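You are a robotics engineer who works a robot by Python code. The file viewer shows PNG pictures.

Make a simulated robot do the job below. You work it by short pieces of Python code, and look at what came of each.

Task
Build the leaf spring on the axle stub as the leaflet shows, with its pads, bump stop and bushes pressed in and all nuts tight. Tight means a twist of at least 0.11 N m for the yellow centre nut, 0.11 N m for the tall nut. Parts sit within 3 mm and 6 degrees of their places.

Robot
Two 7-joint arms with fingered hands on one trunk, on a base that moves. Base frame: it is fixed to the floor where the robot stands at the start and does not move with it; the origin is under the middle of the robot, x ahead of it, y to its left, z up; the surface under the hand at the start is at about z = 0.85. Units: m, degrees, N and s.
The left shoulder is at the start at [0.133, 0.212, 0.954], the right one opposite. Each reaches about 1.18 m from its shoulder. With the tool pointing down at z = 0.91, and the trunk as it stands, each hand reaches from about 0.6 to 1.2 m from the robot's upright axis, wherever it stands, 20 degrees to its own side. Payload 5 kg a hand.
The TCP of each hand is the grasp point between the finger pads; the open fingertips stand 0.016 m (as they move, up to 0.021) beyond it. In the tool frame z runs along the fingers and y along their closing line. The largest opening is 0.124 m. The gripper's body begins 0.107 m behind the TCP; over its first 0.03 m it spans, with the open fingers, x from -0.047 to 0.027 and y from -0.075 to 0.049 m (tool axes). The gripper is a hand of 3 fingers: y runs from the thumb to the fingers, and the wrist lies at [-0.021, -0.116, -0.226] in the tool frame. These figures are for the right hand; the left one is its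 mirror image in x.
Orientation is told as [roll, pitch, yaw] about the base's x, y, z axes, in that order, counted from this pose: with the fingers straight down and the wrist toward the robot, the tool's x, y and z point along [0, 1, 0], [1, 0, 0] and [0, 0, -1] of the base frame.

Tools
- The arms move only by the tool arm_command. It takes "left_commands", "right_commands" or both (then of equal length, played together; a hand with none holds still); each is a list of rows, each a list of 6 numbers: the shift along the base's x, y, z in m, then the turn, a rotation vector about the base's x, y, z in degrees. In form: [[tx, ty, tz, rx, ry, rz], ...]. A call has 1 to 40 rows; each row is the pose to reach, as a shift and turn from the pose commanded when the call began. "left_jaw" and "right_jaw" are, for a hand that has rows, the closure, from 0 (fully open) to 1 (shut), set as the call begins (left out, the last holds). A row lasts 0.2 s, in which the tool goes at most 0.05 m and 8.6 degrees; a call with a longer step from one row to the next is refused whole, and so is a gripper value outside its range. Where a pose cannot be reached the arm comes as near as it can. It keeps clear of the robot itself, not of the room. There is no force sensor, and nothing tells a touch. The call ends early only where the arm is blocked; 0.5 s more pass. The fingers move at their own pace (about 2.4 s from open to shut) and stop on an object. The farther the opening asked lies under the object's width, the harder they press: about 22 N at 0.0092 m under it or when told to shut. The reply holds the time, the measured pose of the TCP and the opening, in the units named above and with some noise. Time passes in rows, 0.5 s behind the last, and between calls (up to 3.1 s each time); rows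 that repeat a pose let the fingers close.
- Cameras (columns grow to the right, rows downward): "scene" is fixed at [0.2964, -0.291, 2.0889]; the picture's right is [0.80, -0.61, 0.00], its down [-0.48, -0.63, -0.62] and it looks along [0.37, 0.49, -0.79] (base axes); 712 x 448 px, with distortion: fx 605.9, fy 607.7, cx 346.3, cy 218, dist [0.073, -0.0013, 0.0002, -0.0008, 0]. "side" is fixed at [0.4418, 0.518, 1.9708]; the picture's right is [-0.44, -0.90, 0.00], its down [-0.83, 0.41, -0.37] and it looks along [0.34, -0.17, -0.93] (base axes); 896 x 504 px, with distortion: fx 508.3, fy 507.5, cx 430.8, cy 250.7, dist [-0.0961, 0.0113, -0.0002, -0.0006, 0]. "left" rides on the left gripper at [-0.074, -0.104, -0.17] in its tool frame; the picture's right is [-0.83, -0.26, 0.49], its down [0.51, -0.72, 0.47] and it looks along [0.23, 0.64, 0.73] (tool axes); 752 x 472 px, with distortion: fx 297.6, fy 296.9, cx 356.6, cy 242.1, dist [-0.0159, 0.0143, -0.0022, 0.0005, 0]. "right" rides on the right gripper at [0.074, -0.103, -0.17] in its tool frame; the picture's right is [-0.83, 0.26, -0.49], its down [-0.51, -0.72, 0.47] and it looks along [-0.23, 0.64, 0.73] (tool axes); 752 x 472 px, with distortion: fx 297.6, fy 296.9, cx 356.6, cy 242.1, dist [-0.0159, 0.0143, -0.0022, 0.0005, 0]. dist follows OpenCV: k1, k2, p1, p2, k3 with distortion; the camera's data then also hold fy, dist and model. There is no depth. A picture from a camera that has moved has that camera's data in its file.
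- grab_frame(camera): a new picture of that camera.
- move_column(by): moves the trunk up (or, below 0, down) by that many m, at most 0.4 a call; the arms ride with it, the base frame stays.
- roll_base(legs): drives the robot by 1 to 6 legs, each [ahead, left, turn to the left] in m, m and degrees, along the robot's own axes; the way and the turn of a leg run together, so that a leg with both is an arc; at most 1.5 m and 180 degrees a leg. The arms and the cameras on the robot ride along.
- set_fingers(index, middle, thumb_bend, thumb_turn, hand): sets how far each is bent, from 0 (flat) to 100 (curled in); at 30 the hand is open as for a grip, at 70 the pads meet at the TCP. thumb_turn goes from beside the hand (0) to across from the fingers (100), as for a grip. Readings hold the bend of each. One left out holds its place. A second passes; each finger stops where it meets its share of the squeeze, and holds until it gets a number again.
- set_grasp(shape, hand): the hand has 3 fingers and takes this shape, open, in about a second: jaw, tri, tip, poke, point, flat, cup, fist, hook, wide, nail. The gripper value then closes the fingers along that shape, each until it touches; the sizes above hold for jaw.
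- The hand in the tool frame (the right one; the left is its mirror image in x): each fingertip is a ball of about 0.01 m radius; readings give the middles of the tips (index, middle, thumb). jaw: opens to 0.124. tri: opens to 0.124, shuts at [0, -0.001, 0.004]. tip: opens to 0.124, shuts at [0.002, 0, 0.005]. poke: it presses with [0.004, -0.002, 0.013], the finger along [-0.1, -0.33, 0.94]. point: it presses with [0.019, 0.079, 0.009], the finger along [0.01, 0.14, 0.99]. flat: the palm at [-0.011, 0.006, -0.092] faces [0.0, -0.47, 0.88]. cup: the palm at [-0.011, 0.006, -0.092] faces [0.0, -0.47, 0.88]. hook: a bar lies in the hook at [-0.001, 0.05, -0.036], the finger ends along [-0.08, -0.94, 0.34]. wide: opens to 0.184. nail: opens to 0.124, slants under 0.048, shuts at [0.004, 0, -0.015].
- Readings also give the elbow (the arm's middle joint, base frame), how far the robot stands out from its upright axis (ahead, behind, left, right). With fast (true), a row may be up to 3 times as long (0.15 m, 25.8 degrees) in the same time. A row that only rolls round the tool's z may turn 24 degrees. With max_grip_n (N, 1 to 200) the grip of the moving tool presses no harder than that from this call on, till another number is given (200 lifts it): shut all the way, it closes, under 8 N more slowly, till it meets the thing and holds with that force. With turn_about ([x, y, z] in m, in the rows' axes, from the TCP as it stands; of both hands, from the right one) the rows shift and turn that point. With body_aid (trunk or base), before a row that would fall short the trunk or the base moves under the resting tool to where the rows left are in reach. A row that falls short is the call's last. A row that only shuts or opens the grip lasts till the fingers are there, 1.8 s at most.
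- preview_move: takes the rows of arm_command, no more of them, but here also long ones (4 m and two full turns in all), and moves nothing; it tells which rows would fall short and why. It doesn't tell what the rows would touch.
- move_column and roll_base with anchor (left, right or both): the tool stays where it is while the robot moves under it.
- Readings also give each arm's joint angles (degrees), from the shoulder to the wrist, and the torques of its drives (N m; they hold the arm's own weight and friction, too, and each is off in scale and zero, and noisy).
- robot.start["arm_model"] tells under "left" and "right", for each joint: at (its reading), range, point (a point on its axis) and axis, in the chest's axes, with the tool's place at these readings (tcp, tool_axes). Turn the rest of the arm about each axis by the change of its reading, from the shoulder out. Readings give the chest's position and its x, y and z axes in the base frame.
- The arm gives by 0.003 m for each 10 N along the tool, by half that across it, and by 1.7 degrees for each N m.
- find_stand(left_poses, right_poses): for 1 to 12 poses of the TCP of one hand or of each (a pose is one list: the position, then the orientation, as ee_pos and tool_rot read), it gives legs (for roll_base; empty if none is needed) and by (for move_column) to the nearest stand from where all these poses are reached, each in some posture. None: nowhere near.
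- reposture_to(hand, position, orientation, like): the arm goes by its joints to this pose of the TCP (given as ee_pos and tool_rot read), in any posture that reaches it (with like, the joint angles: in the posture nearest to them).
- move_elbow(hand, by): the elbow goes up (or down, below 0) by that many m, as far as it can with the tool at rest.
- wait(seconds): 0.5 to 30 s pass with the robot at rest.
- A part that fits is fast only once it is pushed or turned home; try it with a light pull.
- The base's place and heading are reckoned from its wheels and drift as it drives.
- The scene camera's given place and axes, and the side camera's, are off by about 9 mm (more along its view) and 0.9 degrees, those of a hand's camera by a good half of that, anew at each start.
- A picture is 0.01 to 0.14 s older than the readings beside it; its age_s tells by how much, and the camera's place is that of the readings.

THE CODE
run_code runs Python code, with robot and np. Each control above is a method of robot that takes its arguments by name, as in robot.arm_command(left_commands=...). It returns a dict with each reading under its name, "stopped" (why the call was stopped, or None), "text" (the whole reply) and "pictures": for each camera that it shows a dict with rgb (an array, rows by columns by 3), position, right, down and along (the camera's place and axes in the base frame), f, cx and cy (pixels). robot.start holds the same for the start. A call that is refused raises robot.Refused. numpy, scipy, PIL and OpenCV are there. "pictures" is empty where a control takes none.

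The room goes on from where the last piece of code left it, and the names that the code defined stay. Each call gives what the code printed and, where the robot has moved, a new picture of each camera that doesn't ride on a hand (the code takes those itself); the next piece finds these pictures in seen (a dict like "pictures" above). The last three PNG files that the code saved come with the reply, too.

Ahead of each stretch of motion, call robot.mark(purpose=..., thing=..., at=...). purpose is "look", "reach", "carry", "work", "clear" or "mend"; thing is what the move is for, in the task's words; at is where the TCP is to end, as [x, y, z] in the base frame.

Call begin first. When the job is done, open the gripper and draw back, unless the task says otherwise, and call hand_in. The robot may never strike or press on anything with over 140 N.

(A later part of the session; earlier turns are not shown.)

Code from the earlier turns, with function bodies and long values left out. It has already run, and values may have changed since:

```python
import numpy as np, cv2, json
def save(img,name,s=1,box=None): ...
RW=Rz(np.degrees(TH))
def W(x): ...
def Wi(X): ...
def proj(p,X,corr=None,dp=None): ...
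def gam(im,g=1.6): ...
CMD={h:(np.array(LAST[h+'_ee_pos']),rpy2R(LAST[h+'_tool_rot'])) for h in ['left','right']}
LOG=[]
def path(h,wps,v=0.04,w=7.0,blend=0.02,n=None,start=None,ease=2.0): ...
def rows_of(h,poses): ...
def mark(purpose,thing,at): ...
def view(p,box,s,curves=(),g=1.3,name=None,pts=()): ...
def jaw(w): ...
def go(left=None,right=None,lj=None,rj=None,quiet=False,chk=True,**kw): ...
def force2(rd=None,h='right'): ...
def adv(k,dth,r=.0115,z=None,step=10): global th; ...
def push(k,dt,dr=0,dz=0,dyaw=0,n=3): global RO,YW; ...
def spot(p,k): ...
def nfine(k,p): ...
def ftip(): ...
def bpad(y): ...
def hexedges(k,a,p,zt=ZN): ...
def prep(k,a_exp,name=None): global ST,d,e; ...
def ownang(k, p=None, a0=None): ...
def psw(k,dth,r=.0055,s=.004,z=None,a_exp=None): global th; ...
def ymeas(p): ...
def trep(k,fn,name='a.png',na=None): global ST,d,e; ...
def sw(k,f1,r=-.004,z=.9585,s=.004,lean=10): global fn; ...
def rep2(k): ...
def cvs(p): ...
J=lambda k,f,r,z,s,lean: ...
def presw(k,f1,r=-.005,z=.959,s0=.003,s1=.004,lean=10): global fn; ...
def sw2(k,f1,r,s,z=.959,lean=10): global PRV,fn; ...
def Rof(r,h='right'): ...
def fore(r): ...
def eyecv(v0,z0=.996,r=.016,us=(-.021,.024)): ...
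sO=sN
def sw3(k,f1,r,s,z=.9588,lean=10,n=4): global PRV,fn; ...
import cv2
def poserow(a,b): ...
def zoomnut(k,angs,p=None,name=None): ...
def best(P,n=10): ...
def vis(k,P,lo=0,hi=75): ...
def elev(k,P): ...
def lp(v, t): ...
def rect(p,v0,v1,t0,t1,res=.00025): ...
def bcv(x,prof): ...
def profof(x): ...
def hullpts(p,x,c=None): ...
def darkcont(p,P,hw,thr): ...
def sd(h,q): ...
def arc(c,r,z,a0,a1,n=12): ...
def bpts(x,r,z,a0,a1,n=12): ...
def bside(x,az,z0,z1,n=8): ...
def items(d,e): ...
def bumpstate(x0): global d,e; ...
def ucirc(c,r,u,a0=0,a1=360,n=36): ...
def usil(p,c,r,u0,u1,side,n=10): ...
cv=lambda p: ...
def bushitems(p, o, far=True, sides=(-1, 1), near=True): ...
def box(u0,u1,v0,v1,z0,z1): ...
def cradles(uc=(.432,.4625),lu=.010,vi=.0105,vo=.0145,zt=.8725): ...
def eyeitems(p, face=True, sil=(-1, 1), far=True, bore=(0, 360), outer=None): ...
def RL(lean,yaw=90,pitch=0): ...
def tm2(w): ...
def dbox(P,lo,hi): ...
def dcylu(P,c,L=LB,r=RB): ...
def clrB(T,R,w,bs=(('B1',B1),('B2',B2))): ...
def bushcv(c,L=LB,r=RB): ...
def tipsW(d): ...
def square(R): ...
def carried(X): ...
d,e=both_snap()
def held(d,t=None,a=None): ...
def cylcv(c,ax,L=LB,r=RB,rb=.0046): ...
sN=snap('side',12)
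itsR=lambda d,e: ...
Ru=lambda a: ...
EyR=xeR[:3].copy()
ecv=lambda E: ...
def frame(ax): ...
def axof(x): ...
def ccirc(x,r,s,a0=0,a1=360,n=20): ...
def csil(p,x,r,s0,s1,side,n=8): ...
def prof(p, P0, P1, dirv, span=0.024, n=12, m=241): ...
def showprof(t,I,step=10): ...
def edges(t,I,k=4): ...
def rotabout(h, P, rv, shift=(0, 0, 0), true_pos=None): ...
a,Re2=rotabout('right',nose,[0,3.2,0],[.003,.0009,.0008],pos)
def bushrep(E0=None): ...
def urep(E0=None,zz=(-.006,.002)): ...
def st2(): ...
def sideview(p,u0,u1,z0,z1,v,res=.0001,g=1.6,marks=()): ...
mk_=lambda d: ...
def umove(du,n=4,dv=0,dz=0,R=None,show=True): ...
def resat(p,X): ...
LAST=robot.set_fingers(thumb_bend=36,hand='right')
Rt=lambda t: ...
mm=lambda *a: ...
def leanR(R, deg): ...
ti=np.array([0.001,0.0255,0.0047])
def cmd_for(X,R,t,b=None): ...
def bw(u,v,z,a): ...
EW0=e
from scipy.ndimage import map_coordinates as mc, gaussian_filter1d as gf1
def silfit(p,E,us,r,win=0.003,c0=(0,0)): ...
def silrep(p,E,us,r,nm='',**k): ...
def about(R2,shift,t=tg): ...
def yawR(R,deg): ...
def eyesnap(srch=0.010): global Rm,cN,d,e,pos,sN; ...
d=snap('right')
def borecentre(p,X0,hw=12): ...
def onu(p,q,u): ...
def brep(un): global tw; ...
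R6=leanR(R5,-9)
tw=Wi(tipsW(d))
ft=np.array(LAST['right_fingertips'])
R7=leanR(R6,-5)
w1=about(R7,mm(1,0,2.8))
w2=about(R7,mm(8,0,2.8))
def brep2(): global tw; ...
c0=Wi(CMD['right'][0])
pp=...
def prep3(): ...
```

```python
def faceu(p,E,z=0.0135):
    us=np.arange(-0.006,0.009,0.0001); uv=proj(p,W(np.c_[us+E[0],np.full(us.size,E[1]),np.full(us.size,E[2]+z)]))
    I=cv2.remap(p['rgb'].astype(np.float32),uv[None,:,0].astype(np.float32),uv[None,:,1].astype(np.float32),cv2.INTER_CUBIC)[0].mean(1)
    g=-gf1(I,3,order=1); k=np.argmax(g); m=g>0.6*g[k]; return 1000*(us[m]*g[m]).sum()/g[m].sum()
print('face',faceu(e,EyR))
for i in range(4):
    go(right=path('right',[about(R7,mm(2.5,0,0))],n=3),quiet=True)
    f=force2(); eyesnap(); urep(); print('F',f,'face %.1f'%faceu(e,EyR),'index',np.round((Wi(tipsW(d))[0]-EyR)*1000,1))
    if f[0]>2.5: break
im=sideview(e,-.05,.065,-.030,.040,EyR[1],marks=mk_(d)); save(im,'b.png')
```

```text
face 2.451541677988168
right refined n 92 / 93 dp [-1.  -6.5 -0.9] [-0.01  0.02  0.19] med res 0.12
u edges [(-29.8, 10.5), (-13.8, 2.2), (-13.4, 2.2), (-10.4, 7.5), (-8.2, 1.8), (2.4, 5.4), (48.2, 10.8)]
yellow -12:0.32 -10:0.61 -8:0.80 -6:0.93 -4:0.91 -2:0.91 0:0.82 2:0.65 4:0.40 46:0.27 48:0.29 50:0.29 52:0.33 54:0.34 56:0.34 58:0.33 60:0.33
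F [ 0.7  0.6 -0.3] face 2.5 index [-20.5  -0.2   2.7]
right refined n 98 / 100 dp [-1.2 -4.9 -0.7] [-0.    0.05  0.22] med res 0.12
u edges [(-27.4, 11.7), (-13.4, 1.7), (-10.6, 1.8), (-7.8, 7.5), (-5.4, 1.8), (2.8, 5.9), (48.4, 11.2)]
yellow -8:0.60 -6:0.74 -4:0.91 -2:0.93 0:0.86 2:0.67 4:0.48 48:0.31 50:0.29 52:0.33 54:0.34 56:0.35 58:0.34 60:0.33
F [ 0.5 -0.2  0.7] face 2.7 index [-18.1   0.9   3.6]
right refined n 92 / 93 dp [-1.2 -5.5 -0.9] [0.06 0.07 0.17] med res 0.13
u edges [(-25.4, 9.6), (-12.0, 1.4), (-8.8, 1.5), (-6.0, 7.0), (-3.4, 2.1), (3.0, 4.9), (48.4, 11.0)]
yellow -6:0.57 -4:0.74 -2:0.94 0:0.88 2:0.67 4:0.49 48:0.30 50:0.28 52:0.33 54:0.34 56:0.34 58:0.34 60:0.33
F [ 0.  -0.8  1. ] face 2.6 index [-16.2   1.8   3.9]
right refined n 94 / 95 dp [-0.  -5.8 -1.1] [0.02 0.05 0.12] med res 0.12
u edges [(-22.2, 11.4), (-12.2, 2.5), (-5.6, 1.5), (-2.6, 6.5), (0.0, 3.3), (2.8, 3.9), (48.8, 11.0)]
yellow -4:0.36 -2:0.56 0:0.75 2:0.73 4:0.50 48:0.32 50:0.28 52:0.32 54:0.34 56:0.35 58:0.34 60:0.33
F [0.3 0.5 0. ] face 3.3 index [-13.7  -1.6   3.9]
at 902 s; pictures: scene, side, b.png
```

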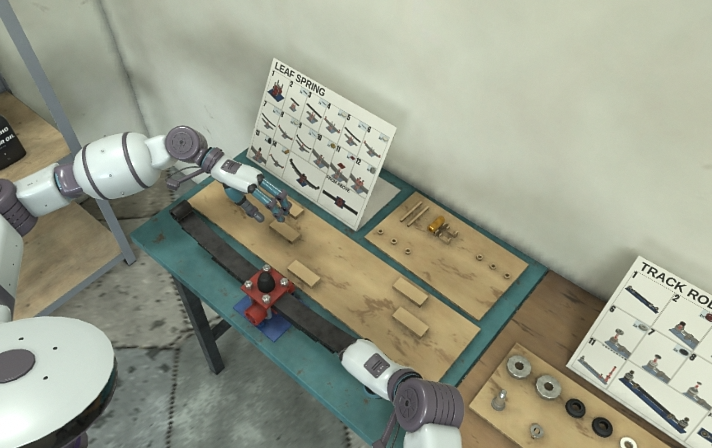

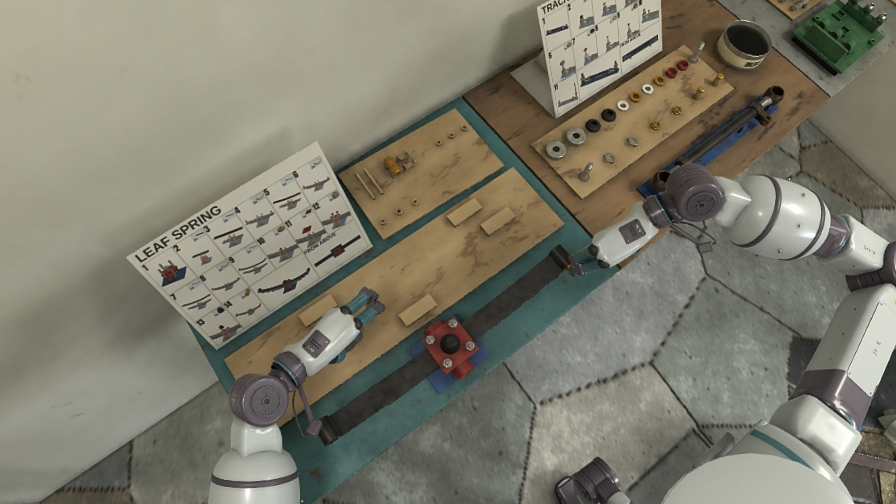

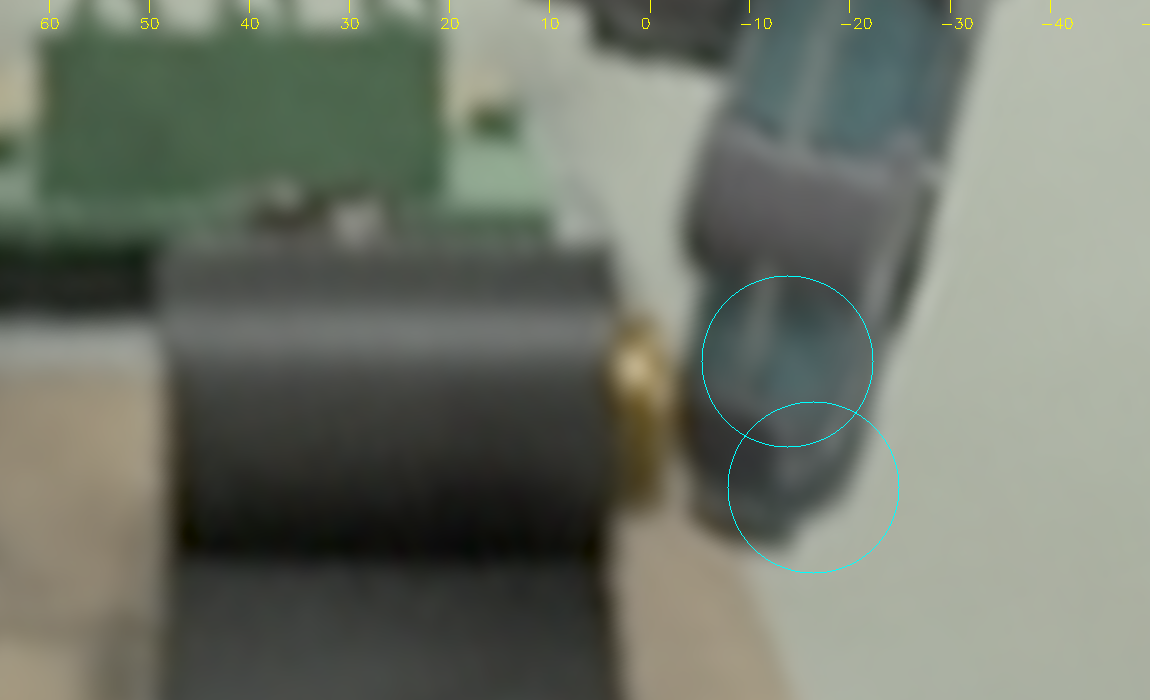

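```python
for i in range(2):
    go(right=path('right',[about(R7,mm(1.6,0,0))],n=2),quiet=True)
    f=force2(); eyesnap(); urep(); print('F',f,'face %.1f'%faceu(e,EyR),'index',np.round((Wi(tipsW(d))[0]-EyR)*1000,1))
    if f[0]>2.5: break
im=sideview(e,-.05,.065,-.030,.040,EyR[1],marks=mk_(d)); save(im,'b.png')
```

```text
right refined n 91 / 94 dp [-0.5 -5.7 -1.2] [ 0.02 -0.02  0.19] med res 0.11
u edges [(-19.4, 10.1), (-9.8, 1.1), (-8.2, 1.3), (-3.2, 1.9), (-0.2, 6.6), (3.0, 5.4), (50.6, 9.1)]
yellow -2:0.26 0:0.54 2:0.59 4:0.60 48:0.44 50:0.50 52:0.36 54:0.34 56:0.34 58:0.33 60:0.33
F [ 0.2 -0.3  0.4] face 3.6 index [-11.   -1.6   3. ]
right refined n 100 / 102 dp [-2.2 -6.  -0.5] [0.02 0.03 0.21] med res 0.14
u edges [(-18.4, 9.3), (-8.4, 2.3), (-1.6, 1.6), (1.0, 5.0), (3.8, 4.8), (49.8, 3.5), (52.4, 8.2)]
yellow 0:0.34 2:0.45 4:0.49 48:0.39 50:0.63 52:0.56 54:0.36 56:0.34 58:0.33 60:0.33
F [ 0.3  0.4 -0.2] face 4.1 index [-9.8 -1.5  3.2]
at 904 s; pictures: scene, side, b.png
```

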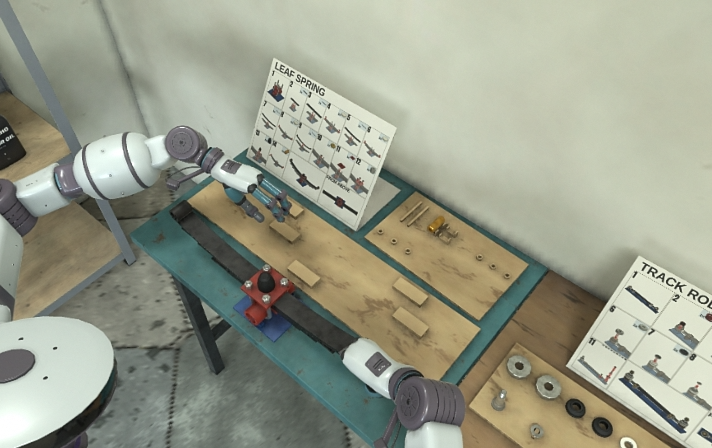

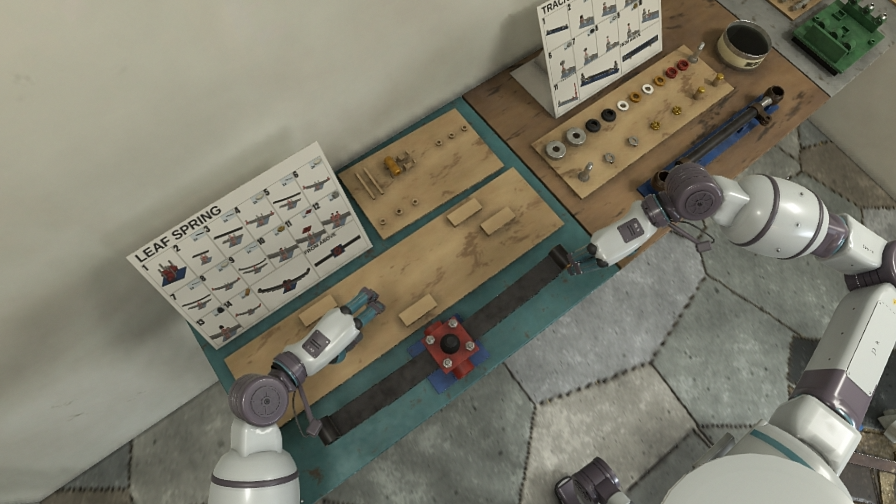

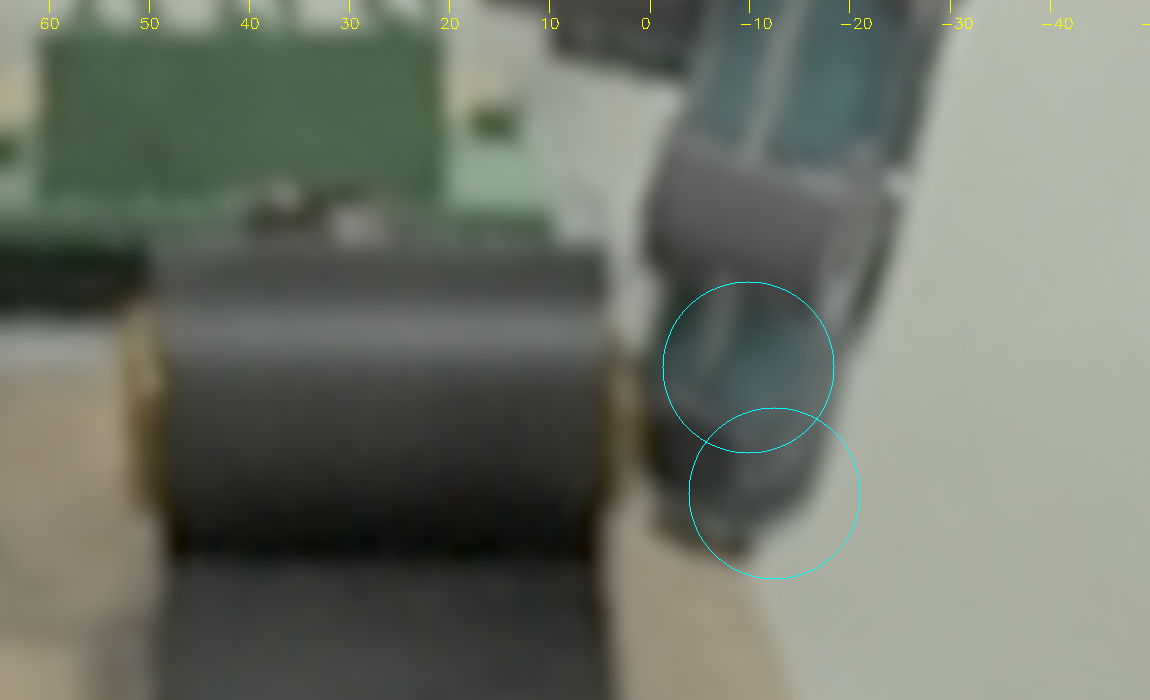

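```python
go(right=path('right',[about(R7,mm(1.6,0,0))],n=2),quiet=True)
f=force2(); eyesnap(); urep(); print('F',f,'face %.1f'%faceu(e,EyR),'index',np.round((Wi(tipsW(d))[0]-EyR)*1000,1))
im=sideview(e,-.05,.065,-.030,.040,EyR[1],marks=mk_(d)); save(im,'b.png')
```

```text
right refined n 92 / 95 dp [-1.3 -6.   0.1] [-0.01  0.09  0.23] med res 0.13
u edges [(-17.4, 9.0), (-6.8, 2.8), (-1.4, 1.5), (-0.8, 1.5), (2.2, 2.4), (49.8, 3.3), (54.0, 7.3)]
yellow 48:0.38 50:0.68 52:0.77 54:0.52 56:0.35 58:0.34 60:0.33
F [ 0.4 -0.3  0.6] face 4.4 index [-8.3 -1.7  4. ]
at 904 s; pictures: scene, side, b.png
```

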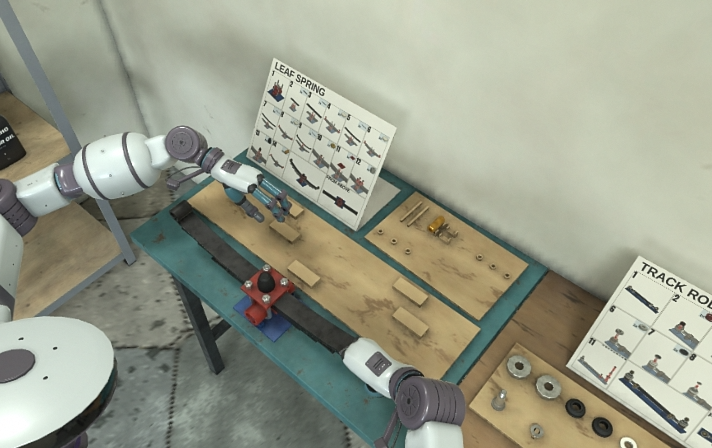

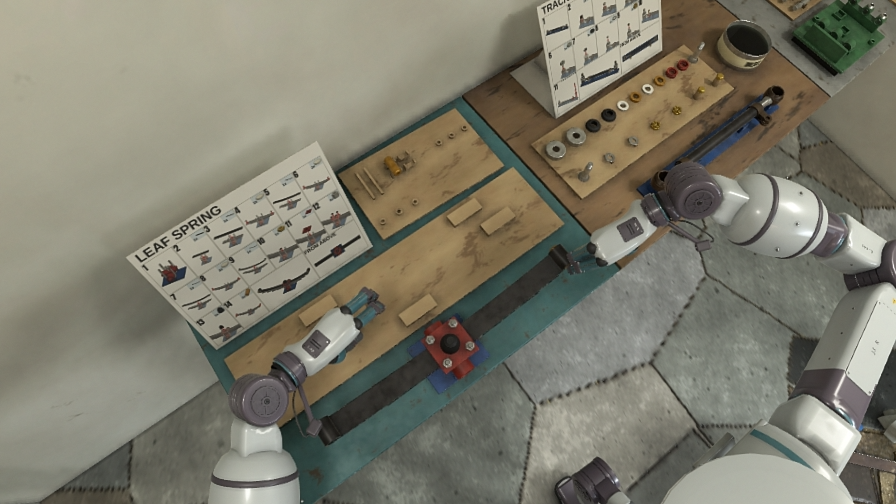

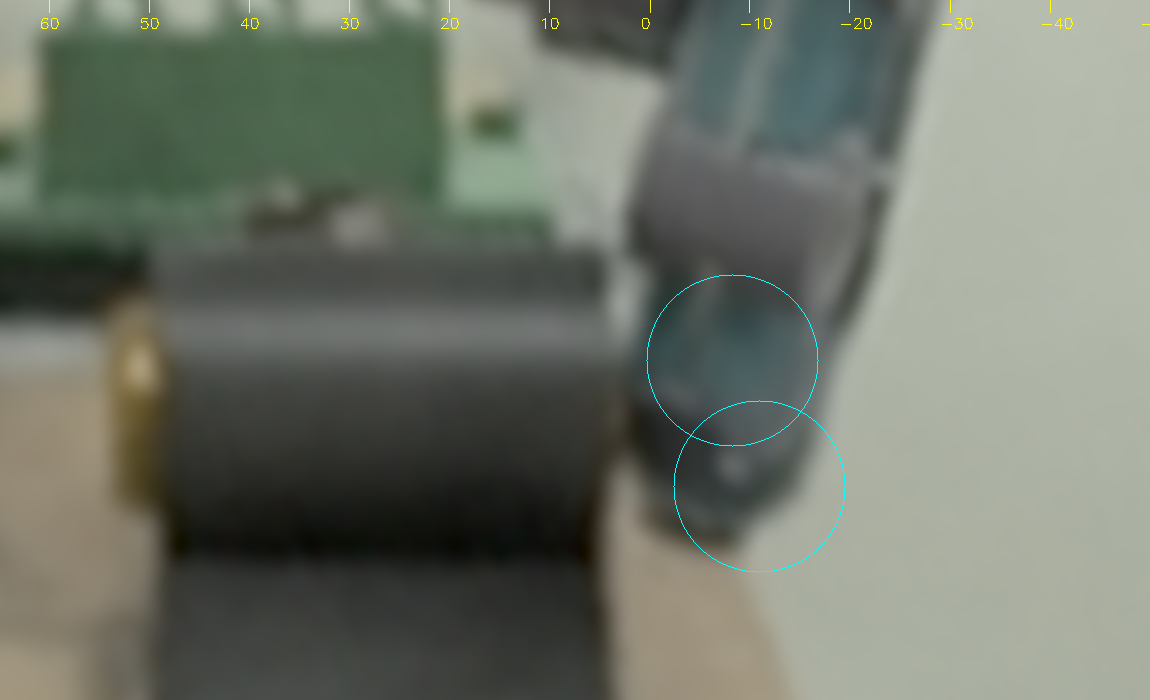

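```python
for c,rd in LOG:
    t=rd['clock']
    if 120<t<182 or 228<t<258 or 300<t<335:
        s=''
        for h in ('right','left'):
            try: f=force2(rd,h)
            except Exception as ex: f=None
            a=Wi(np.array(rd[h+'_ee_pos']))*1000
            if a[0]<60 and a[2]<975:
                s+=' | %s cmd %s act %s %s w%.1f F%s'%(h[0],np.round(Wi(c[h][0])*1000,1),np.round(a,1),rd[h+'_shape'],rd[h+'_gripper_width']*1000,f)
        if s: print(t,s)
```

```text
130.1  | r cmd [  7.5 151.1 933. ] act [  5.2 148.5 931.8] nail w11.2 F[ 0.4  0.2 -0.1]
131.1  | r cmd [  7.8 151.1 922. ] act [  5.8 149.  921.2] nail w11.2 F[ 0.3 -0.  -0.2]
131.8  | r cmd [  8.  151.4 918. ] act [  4.1 149.1 919.7] nail w11.8 F[-0.3  1.9 -4.7]
132.3  | r cmd [  8.  151.4 919.8] act [  5.5 147.9 920.5] nail w11.8 F[ 0.6  2.2 -2.7]
134.6  | r cmd [  8.  151.4 919.8] act [  4.6 149.  919.5] nail w32.2 F[-0.5 -0.2  0.5]
141.1  | l cmd [  1.2 154.1 956.4] act [  0.  153.3 957.5] poke w0.0 F[0.2 0.1 0.6]
142.4  | l cmd [  1.2 154.1 956.4] act [  0.4 153.8 957.6] poke w0.0 F[ 0.1 -0.7  0.7]
143.1  | l cmd [  1.2 154.1 956.4] act [  0.2 153.8 957.7] poke w0.0 F[-0.9  0.   0.5]
144.8  | l cmd [  1.2 154.1 956.4] act [  0.2 153.7 957.7] poke w0.0 F[-0.5 -0.2 -0.8]
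146.2  | l cmd [  1.2 154.1 956.4] act [  0.3 153.7 957.7] poke w0.0 F[-0.4 -0.  -0.4]
148.9  | r cmd [   8.3 -159.3  956.6] act [   6.6 -161.1  956.3] nail w12.3 F[-0.1 -0.2  0.3] | l cmd [  1.2 154.1 956.4] act [  0.  153.8 957.8] poke w0.0 F[-0.1 -0.2  0.3]
150.2  | r cmd [   7.  -157.9  927.4] act [   6.9 -158.7  927.6] nail w12.3 F[-0.2  0.2  0.3] | l cmd [  1.2 154.1 956.4] act [  0.3 153.8 957.8] poke w0.0 F[-0.2  0.2  0.3]
151.3  | r cmd [   6.8 -157.7  918.9] act [   5.9 -160.2  919.8] nail w12.3 F[-0.5 -0.3 -1.8] | l cmd [  1.2 154.1 956.4] act [  0.8 153.2 957.9] poke w0.0 F[-0.5 -0.3 -1.8]
153.2  | r cmd [   6.8 -157.7  918.9] act [   5.1 -159.6  919.9] nail w36.6 F[-0.9 -0.  -0.3] | l cmd [  1.2 154.1 956.4] act [  0.9 153.2 957.9] poke w0.0 F[-0.9 -0.  -0.3]
154.6  | r cmd [   3.8 -160.6  963.8] act [   2.3 -161.2  965.5] nail w36.2 F[ 1.   0.4 -0.4] | l cmd [  1.2 154.1 956.4] act [  0.7 153.  958.1] poke w0.0 F[ 1.   0.4 -0.4]
158.3  | r cmd [   0.7 -163.9  926.4] act [  -2.1 -165.6  939.2] poke w0.1 F[  0.   -0.5 -26. ] | l cmd [  0.6 159.2 926.6] act [ -3.3 158.5 941.1] poke w0.0 F[  0.   -0.5 -26. ]
160.2  | r cmd [   6.6 -160.3  960.1] act [   5.5 -161.8  959.2] poke w0.1 F[ 0.2 -0.3  0.6] | l cmd [  1.2 154.1 956.4] act [  1.8 153.5 956.6] poke w0.0 F[ 0.2 -0.3  0.6]
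163.1  | r cmd [   6.9 -160.3  932.3] act [   4.1 -162.5  932.6] nail w35.7 F[ 0.2 -0.2  0. ] | l cmd [  1.2 154.1 956.4] act [  1.6 153.6 956.6] poke w0.0 F[ 0.2 -0.2  0. ]
164.0  | r cmd [   8.6 -158.3  919.8] act [   6.5 -159.3  919.9] nail w33.8 F[-0. -0.  1.] | l cmd [  1.2 154.1 956.4] act [  1.6 153.7 956.5] poke w0.0 F[-0. -0.  1.]
164.8  | r cmd [   8.6 -159.1  918.6] act [   6.1 -160.2  919.1] nail w28.9 F[-0.1  0.5 -2.9] | l cmd [  1.2 154.1 956.4] act [  1.5 153.7 956.5] poke w0.0 F[-0.1  0.5 -2.9]
165.5  | r cmd [   8.6 -159.1  918.6] act [   6.2 -160.2  919. ] nail w26.5 F[-0.5  0.5 -2. ] | l cmd [  1.2 154.1 956.4] act [  1.6 153.7 956.4] poke w0.0 F[-0.5  0.5 -2. ]
167.4  | r cmd [   8.6 -159.1  924.1] act [   5.9 -160.   926.7] nail w17.5 F[ 0.2 -0.6 -0.2] | l cmd [  1.2 154.1 956.4] act [  1.6 153.7 956.6] poke w0.0 F[ 0.2 -0.6 -0.2]
168.2  | r cmd [   8.6 -159.1  928.1] act [   5.9 -160.6  929.4] nail w13.1 F[ 0.  -0.  -0.4] | l cmd [  1.2 154.1 956.4] act [  1.6 153.7 956.5] poke w0.0 F[ 0.  -0.  -0.4]
169.2  | r cmd [   8.2 -159.7  920.3] act [   5.  -160.5  923.9] nail w13.6 F[-0.8  0.2 -4.7] | l cmd [  1.2 154.1 956.4] act [  1.5 153.7 956.6] poke w0.0 F[-0.8  0.2 -4.7]
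170.9  | r cmd [   8.2 -159.7  912.8] act [   5.8 -162.7  920.9] nail w15.0 F[ -0.7   0.1 -16.1] | l cmd [ -1.4 159.2 931.9] act [ -2.4 159.9 941. ] poke w0.0 F[ -0.7   0.1 -16.1]
172.6  | r cmd [   8.2 -159.7  924.8] act [   6.8 -162.5  924.5] nail w12.7 F[0.4 0.7 2.6] | l cmd [  1.2 154.1 956.4] act [  1.3 155.6 956.8] poke w0.0 F[0.4 0.7 2.6]
173.2  | r cmd [   5.9 -159.1  920.8] act [   4.3 -162.9  921.3] nail w12.8 F[ 1.4  4.2 -3.1] | l cmd [  1.2 154.1 956.4] act [  2.3 153.9 956.8] poke w0.0 F[ 1.4  4.2 -3.1]
174.9  | r cmd [   5.9 -159.1  920.8] act [   3.6 -160.5  920.9] nail w40.2 F[ 0.2  0.  -0.5] | l cmd [  1.2 154.1 956.4] act [  2.5 155.1 957.7] poke w0.0 F[ 0.2  0.  -0.5]
176.2  | r cmd [   5.9 -159.1  965.8] act [   5.4 -160.   967.2] nail w39.8 F[-0.4  0.1  0.5] | l cmd [  1.2 154.1 956.4] act [  2.6 155.  957.5] poke w0.0 F[-0.4  0.1  0.5]
179.3  | r cmd [   5.9 -159.1  965.8] act [   5.2 -160.1  967.4] nail w39.8 F[-0.2 -0.1 -0.2] | l cmd [  3.  154.3 933.5] act [  1.9 153.6 932.5] nail w34.4 F[-0.2 -0.1 -0.2]
180.3  | r cmd [   5.9 -159.1  965.8] act [   5.1 -160.   967.4] nail w39.8 F[-0.  -0.4  0.6] | l cmd [  3.8 156.1 922.9] act [  3.3 156.2 922.9] nail w33.9 F[-0.  -0.4  0.6]
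180.6  | r cmd [   5.9 -159.1  965.8] act [   5.2 -160.   967.4] nail w39.8 F[-0.2 -0.   0.4] | l cmd [  3.8 156.1 922.3] act [  3.4 156.2 923.1] nail w33.9 F[-0.2 -0.   0.4]
240.6  | r cmd [   4.  -214.6  969.4] act [   0.8 -215.6  969. ] nail w10.2 F[-0.7 -0.5  1. ]
241.8  | r cmd [   8.7 -214.6  943.3] act [   7.3 -216.8  943.5] nail w10.2 F[-0.5  0.2 -0.1]
242.4  | r cmd [   6.  -213.1  942.1] act [   5.5 -214.9  941.6] nail w10.2 F[-0.2 -0.3  0.6]
243.4  | r cmd [   5.8 -212.3  936.1] act [   3.5 -214.8  937.6] nail w10.4 F[-1.6 -0.7  0.5]
245.4  | r cmd [   0.5 -212.6  975.1] act [  -0.3 -216.7  974.5] nail w36.4 F[ 0.5 -0.  -0.1]
247.9  | r cmd [  -2.9 -212.   946. ] act [   0.7 -214.   970.6] poke w0.0 F[ 0.6  0.2 -0. ] | l cmd [  3.9 208.2 945. ] act [  3.5 208.4 964.7] poke w0.0 F[ 0.6  0.2 -0. ]
249.0  | r cmd [   0.2 -212.2  962.1] act [  -1.3 -213.4  963.1] poke w0.0 F[ 0.4  0.1 -0.5] | l cmd [  4.6 206.6 963.4] act [  4.  208.4 964.5] poke w0.0 F[ 0.4  0.1 -0.5]
250.8  | r cmd [   0.4 -212.6  943.8] act [  -3.5 -215.4  956.9] poke w0.0 F[ -0.8   3.3 -24.1] | l cmd [  3.7 206.8 945.8] act [  0.6 209.1 956.3] poke w0.0 F[ -0.8   3.3 -24.1]
257.7  | r cmd [   5.8 -209.8  948.1] act [   3.  -211.3  949.4] nail w33.0 F[ 0.1  0.2 -0.3] | l cmd [  4.6 201.7 949.2] act [  4.9 203.1 948.7] nail w33.0 F[ 0.1  0.2 -0.3]
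301.8  | r cmd [  4.6 249.6 964.5] act [  3.4 246.6 963.9] nail w11.6 F[-0.2 -0.   0.9]
303.0  | r cmd [  6.4 251.4 956.7] act [  4.  248.3 956.6] nail w11.6 F[ 0.6  0.2 -2.3]
319.7  | r cmd [   4.3 -260.2  963.7] act [   1.7 -263.1  962.7] nail w13.0 F[-0.5  0.1 -0.2]
320.8  | r cmd [   4.8 -258.   955.5] act [   2.1 -260.7  956.8] nail w13.6 F[ 0.3  0.3 -1.9]
322.9  | r cmd [   5.6 -257.4  946. ] act [   2.7 -261.2  953.8] nail w14.8 F[ -0.1   1.2 -14.9] | l cmd [  3.1 259.1 965.6] act [  1.5 259.1 974.3] poke w0.0 F[ -0.1   1.2 -14.9]
324.6  | r cmd [   4.8 -258.   959.5] act [   1.8 -260.4  957.4] nail w10.8 F[-0.5 -0.2  3.3]
326.3  | r cmd [   4.8 -258.   955.3] act [   4.2 -261.2  955.7] nail w11.0 F[-0.2  0.8 -2.5]
328.6  | l cmd [  3.5 253.  967.1] act [  3.9 254.  967.2] nail w25.7 F[-0.3  0.1  0.2]
329.5  | l cmd [  5.4 252.7 956.5] act [  5.  254.  955.3] nail w24.7 F[-0.2 -0.1 -0.2]
331.0  | l cmd [  5.4 252.7 956.5] act [  4.6 254.1 955.6] nail w13.3 F[-0.3 -0.  -0.1]
331.9  | l cmd [  5.4 252.7 962. ] act [  5.3 251.5 961.4] nail w9.3 F[ 0.3  0.2 -0.1]
at 904 s; pictures: none, as the robot has not moved
```

```python
a=EW0['rgb'].astype(float); b=e['rgb'].astype(float)
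df_=np.clip(128+3*(b-a),0,255).astype(np.uint8)
save(np.clip(gam(e['rgb'],1.4),0,255).astype(np.uint8),'a.png',s=2); save(df_,'b.png',s=2)
a=sO['rgb'].astype(float); b=sN['rgb'].astype(float)
df_=np.clip(128+3*(b-a),0,255).astype(np.uint8)[220:460,290:610]
save(df_,'c.png',s=4)
```

```text
at 904 s; pictures: a.png, b.png, c.png
```

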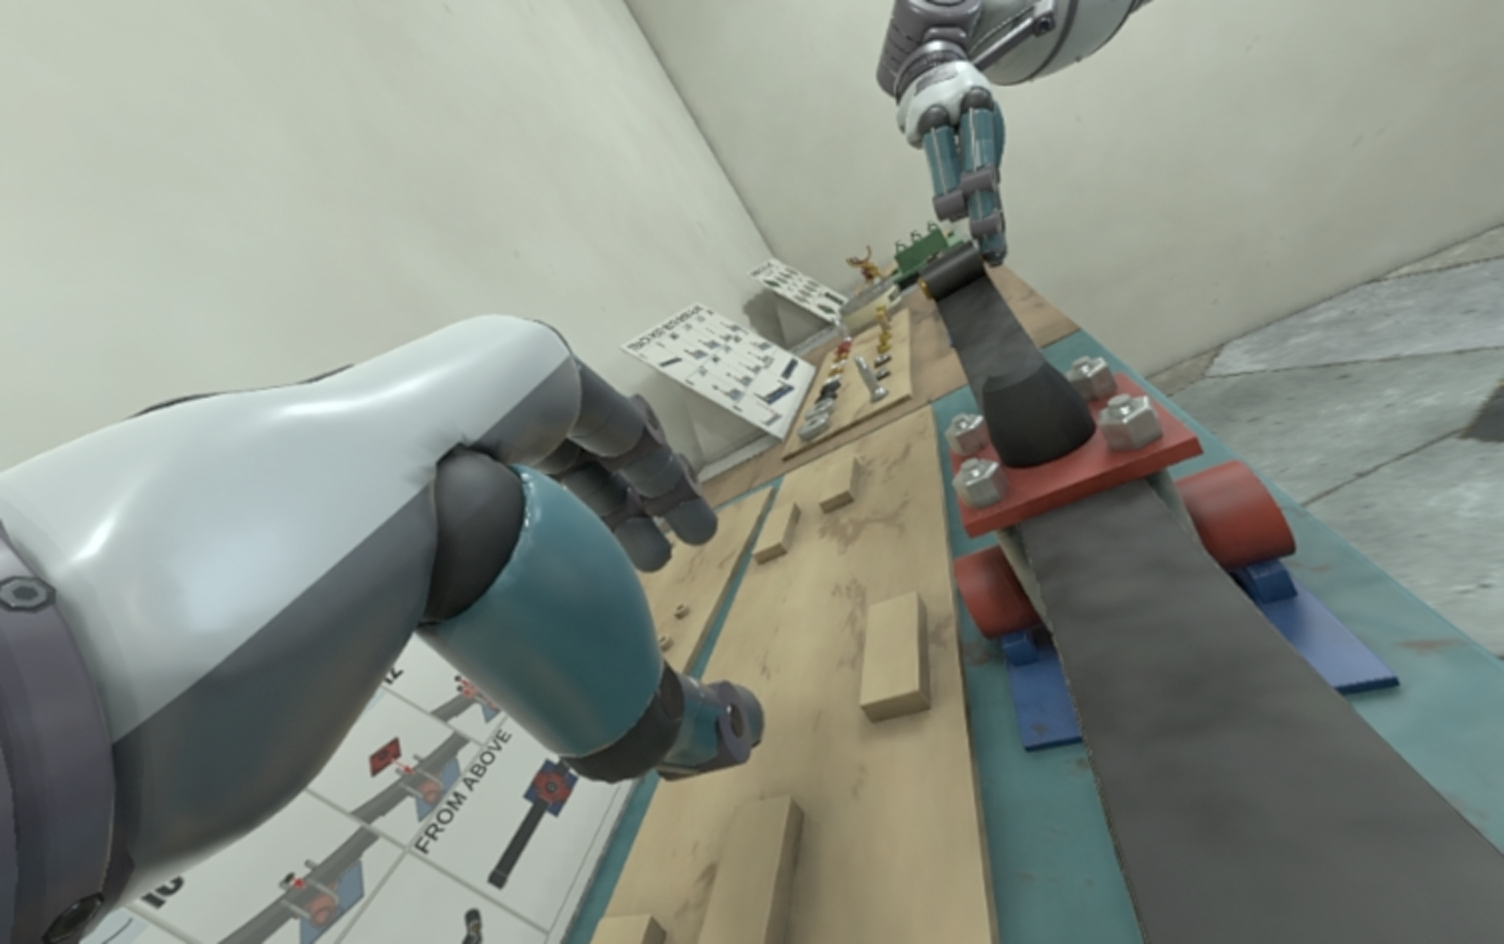

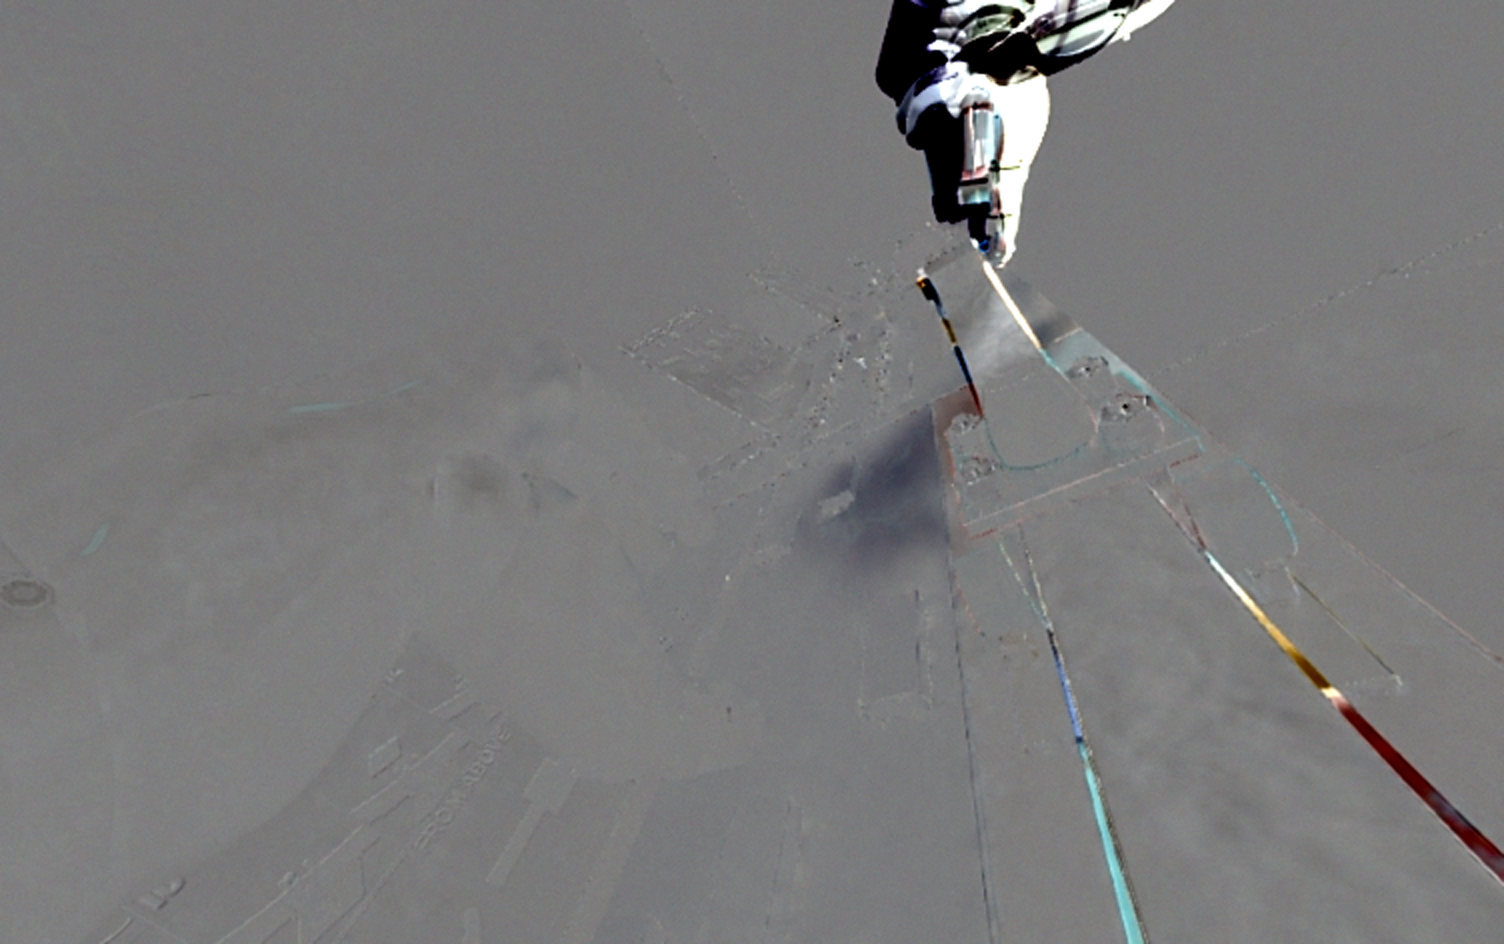

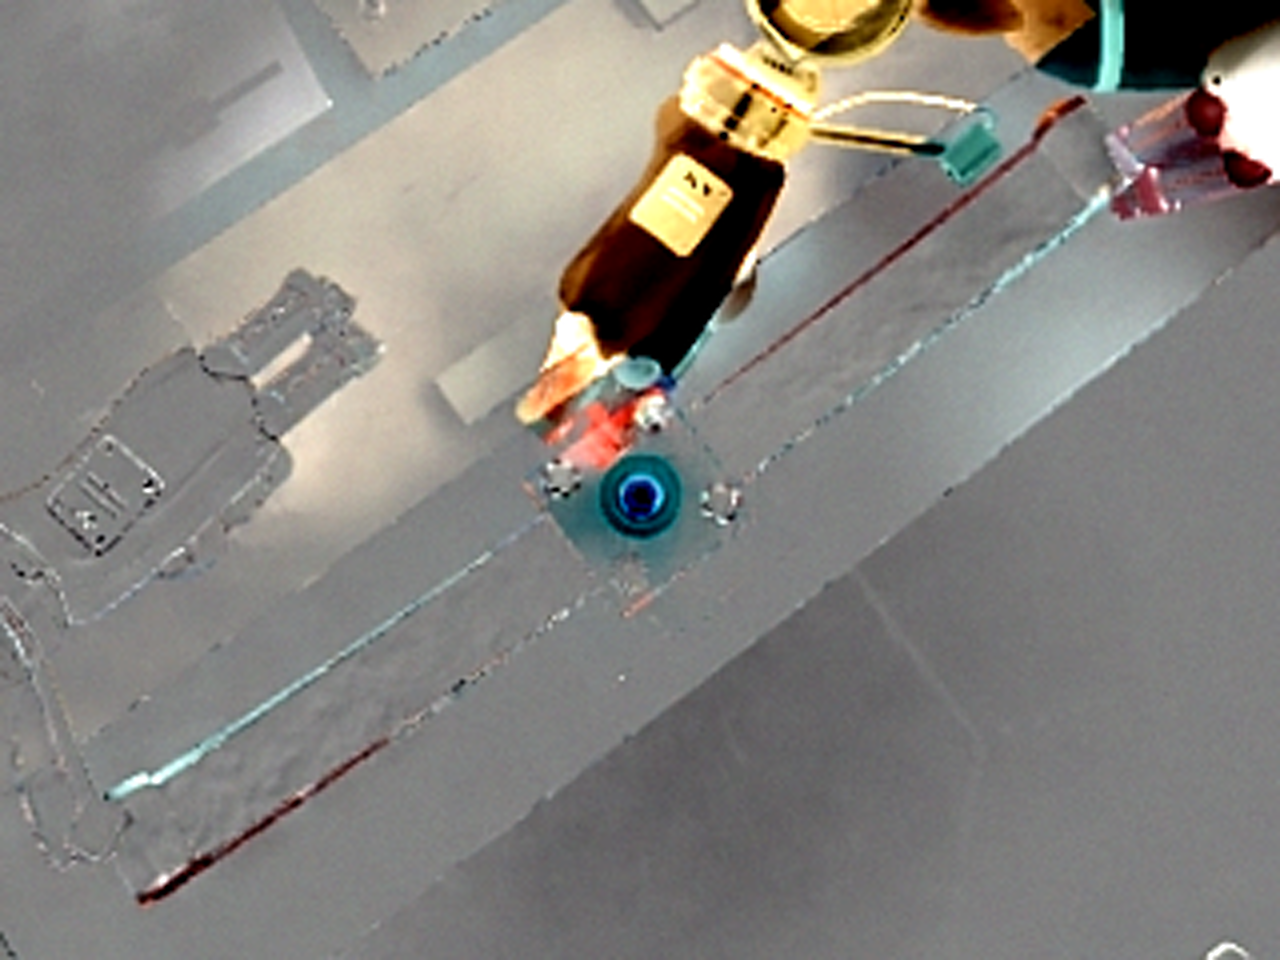

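```python
tW=Wi(tipsW(d))[0]; cI=Wi(CMD['right'][0])+RW.T@CMD['right'][1]@ti; bI=tW-cI
print('bias',np.round(bI*1000,1), LAST['right_joint angles'], robot.start['arm_model']['right']['range'])
for L in (45,60,70,78):
    Rq=leanR(Re2,L-27); Rh=leanR(Re2,(L+12)/2-27)
    wps=[(cmd_for(EyR+mm(-12,0,1),Rh,ti,bI),Rh),(cmd_for(EyR+mm(-10,-1.5,0),Rq,ti,bI),Rq),(cmd_for(EyR+mm(9,-1.5,0),Rq,ti,bI),Rq)]
    pp=path('right',wps)
    r=robot.preview_move(right_commands=rows_of('right',pp)); print(L,len(pp),np.round(RW.T@Rq[:,2],2),r['text'][:500])
```

```text
bias [ -4.4 -10.5   0.4] [116.3, 81.7, -71.3, 122.4, 127.3, -54.8, -53.0] [[-66.0, 170.0], [-23.0, 147.0], [-147.0, 147.0], [2.0, 144.0], [-164.0, 164.0], [-115.0, 115.0], [-172.0, 172.0]]
45 8 [ 0.7   0.24 -0.68] every row is in reach
right fingertips at the last pose, as now bent (base frame): [[0.647, 0.116, 0.991], [0.623, 0.066, 1.035], [0.657, 0.068, 0.979]]
60 10 [ 0.85  0.24 -0.48] every row is in reach
right fingertips at the last pose, as now bent (base frame): [[0.647, 0.116, 0.991], [0.614, 0.065, 1.025], [0.66, 0.069, 0.979]]
70 11 [ 0.92  0.24 -0.32] every row is in reach
right fingertips at the last pose, as now bent (base frame): [[0.647, 0.116, 0.991], [0.609, 0.064, 1.017], [0.662, 0.069, 0.98]]
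78 12 [ 0.95  0.24 -0.19] every row is in reach
right fingertips at the last pose, as now bent (base frame): [[0.647, 0.116, 0.991], [0.606, 0.063, 1.01], [0.664, 0.069, 0.981]]
at 904 s; pictures: scene, side
```

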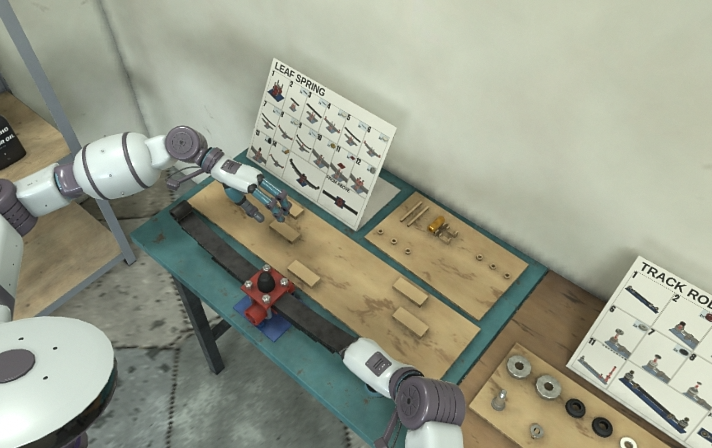

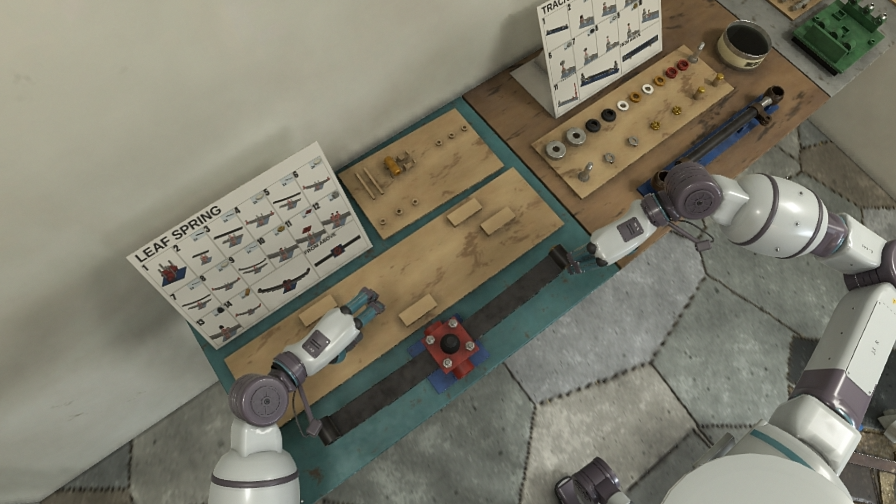

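```python
bI=mm(-4.4,-9.5,0.4)
Rq=leanR(Re2,77-27); Rh=leanR(Re2,42-27)
wps=[(cmd_for(EyR+mm(-13,0,2),Rh,ti,bI),Rh),(cmd_for(EyR+mm(-13,-1.5,0.5),Rq,ti,bI),Rq)]
mark('mend','right bush',tuple(wps[-1][0]+mm(22,0,0)))
go(right=path('right',wps))
f=force2(); eyesnap(); urep(); print('F',f,'face %.1f'%faceu(e,EyR),'index',np.round((Wi(tipsW(d))[0]-EyR)*1000,1),fore(LAST))
im=sideview(e,-.05,.075,-.030,.040,EyR[1],marks=mk_(d)); save(im,'s.png')
```

```text
right t 907.6 at [ -33.8 -313.2  989.5] err [-2.3 -3.7  1.4] [-0.14  0.08 -0.28] w 0.0324 bend [60.0, 93.0, 59.0, 100.0] elb [-0.58 -0.75  1.04]
   right joints allow a turn about the tool's z of [0.0, -50.0]
refine: no landmarks
u edges [(-39.2, 3.4), (-35.6, 2.1), (-9.4, 2.6), (0.4, 3.9), (3.6, 5.0), (49.4, 3.4), (54.4, 6.9)]
yellow 48:0.38 50:0.67 52:0.81 54:0.58 56:0.36 58:0.34 60:0.33
F [-1.8 -1.9  1.9] face 4.1 index [-10.5   2.9   0.6] (array([-577., -745., 1044.]), array([-222., -480., 1029.]), array([ 0.263,  1.   , -0.021]))
at 908 s; pictures: scene, side, b.png, s.png
```

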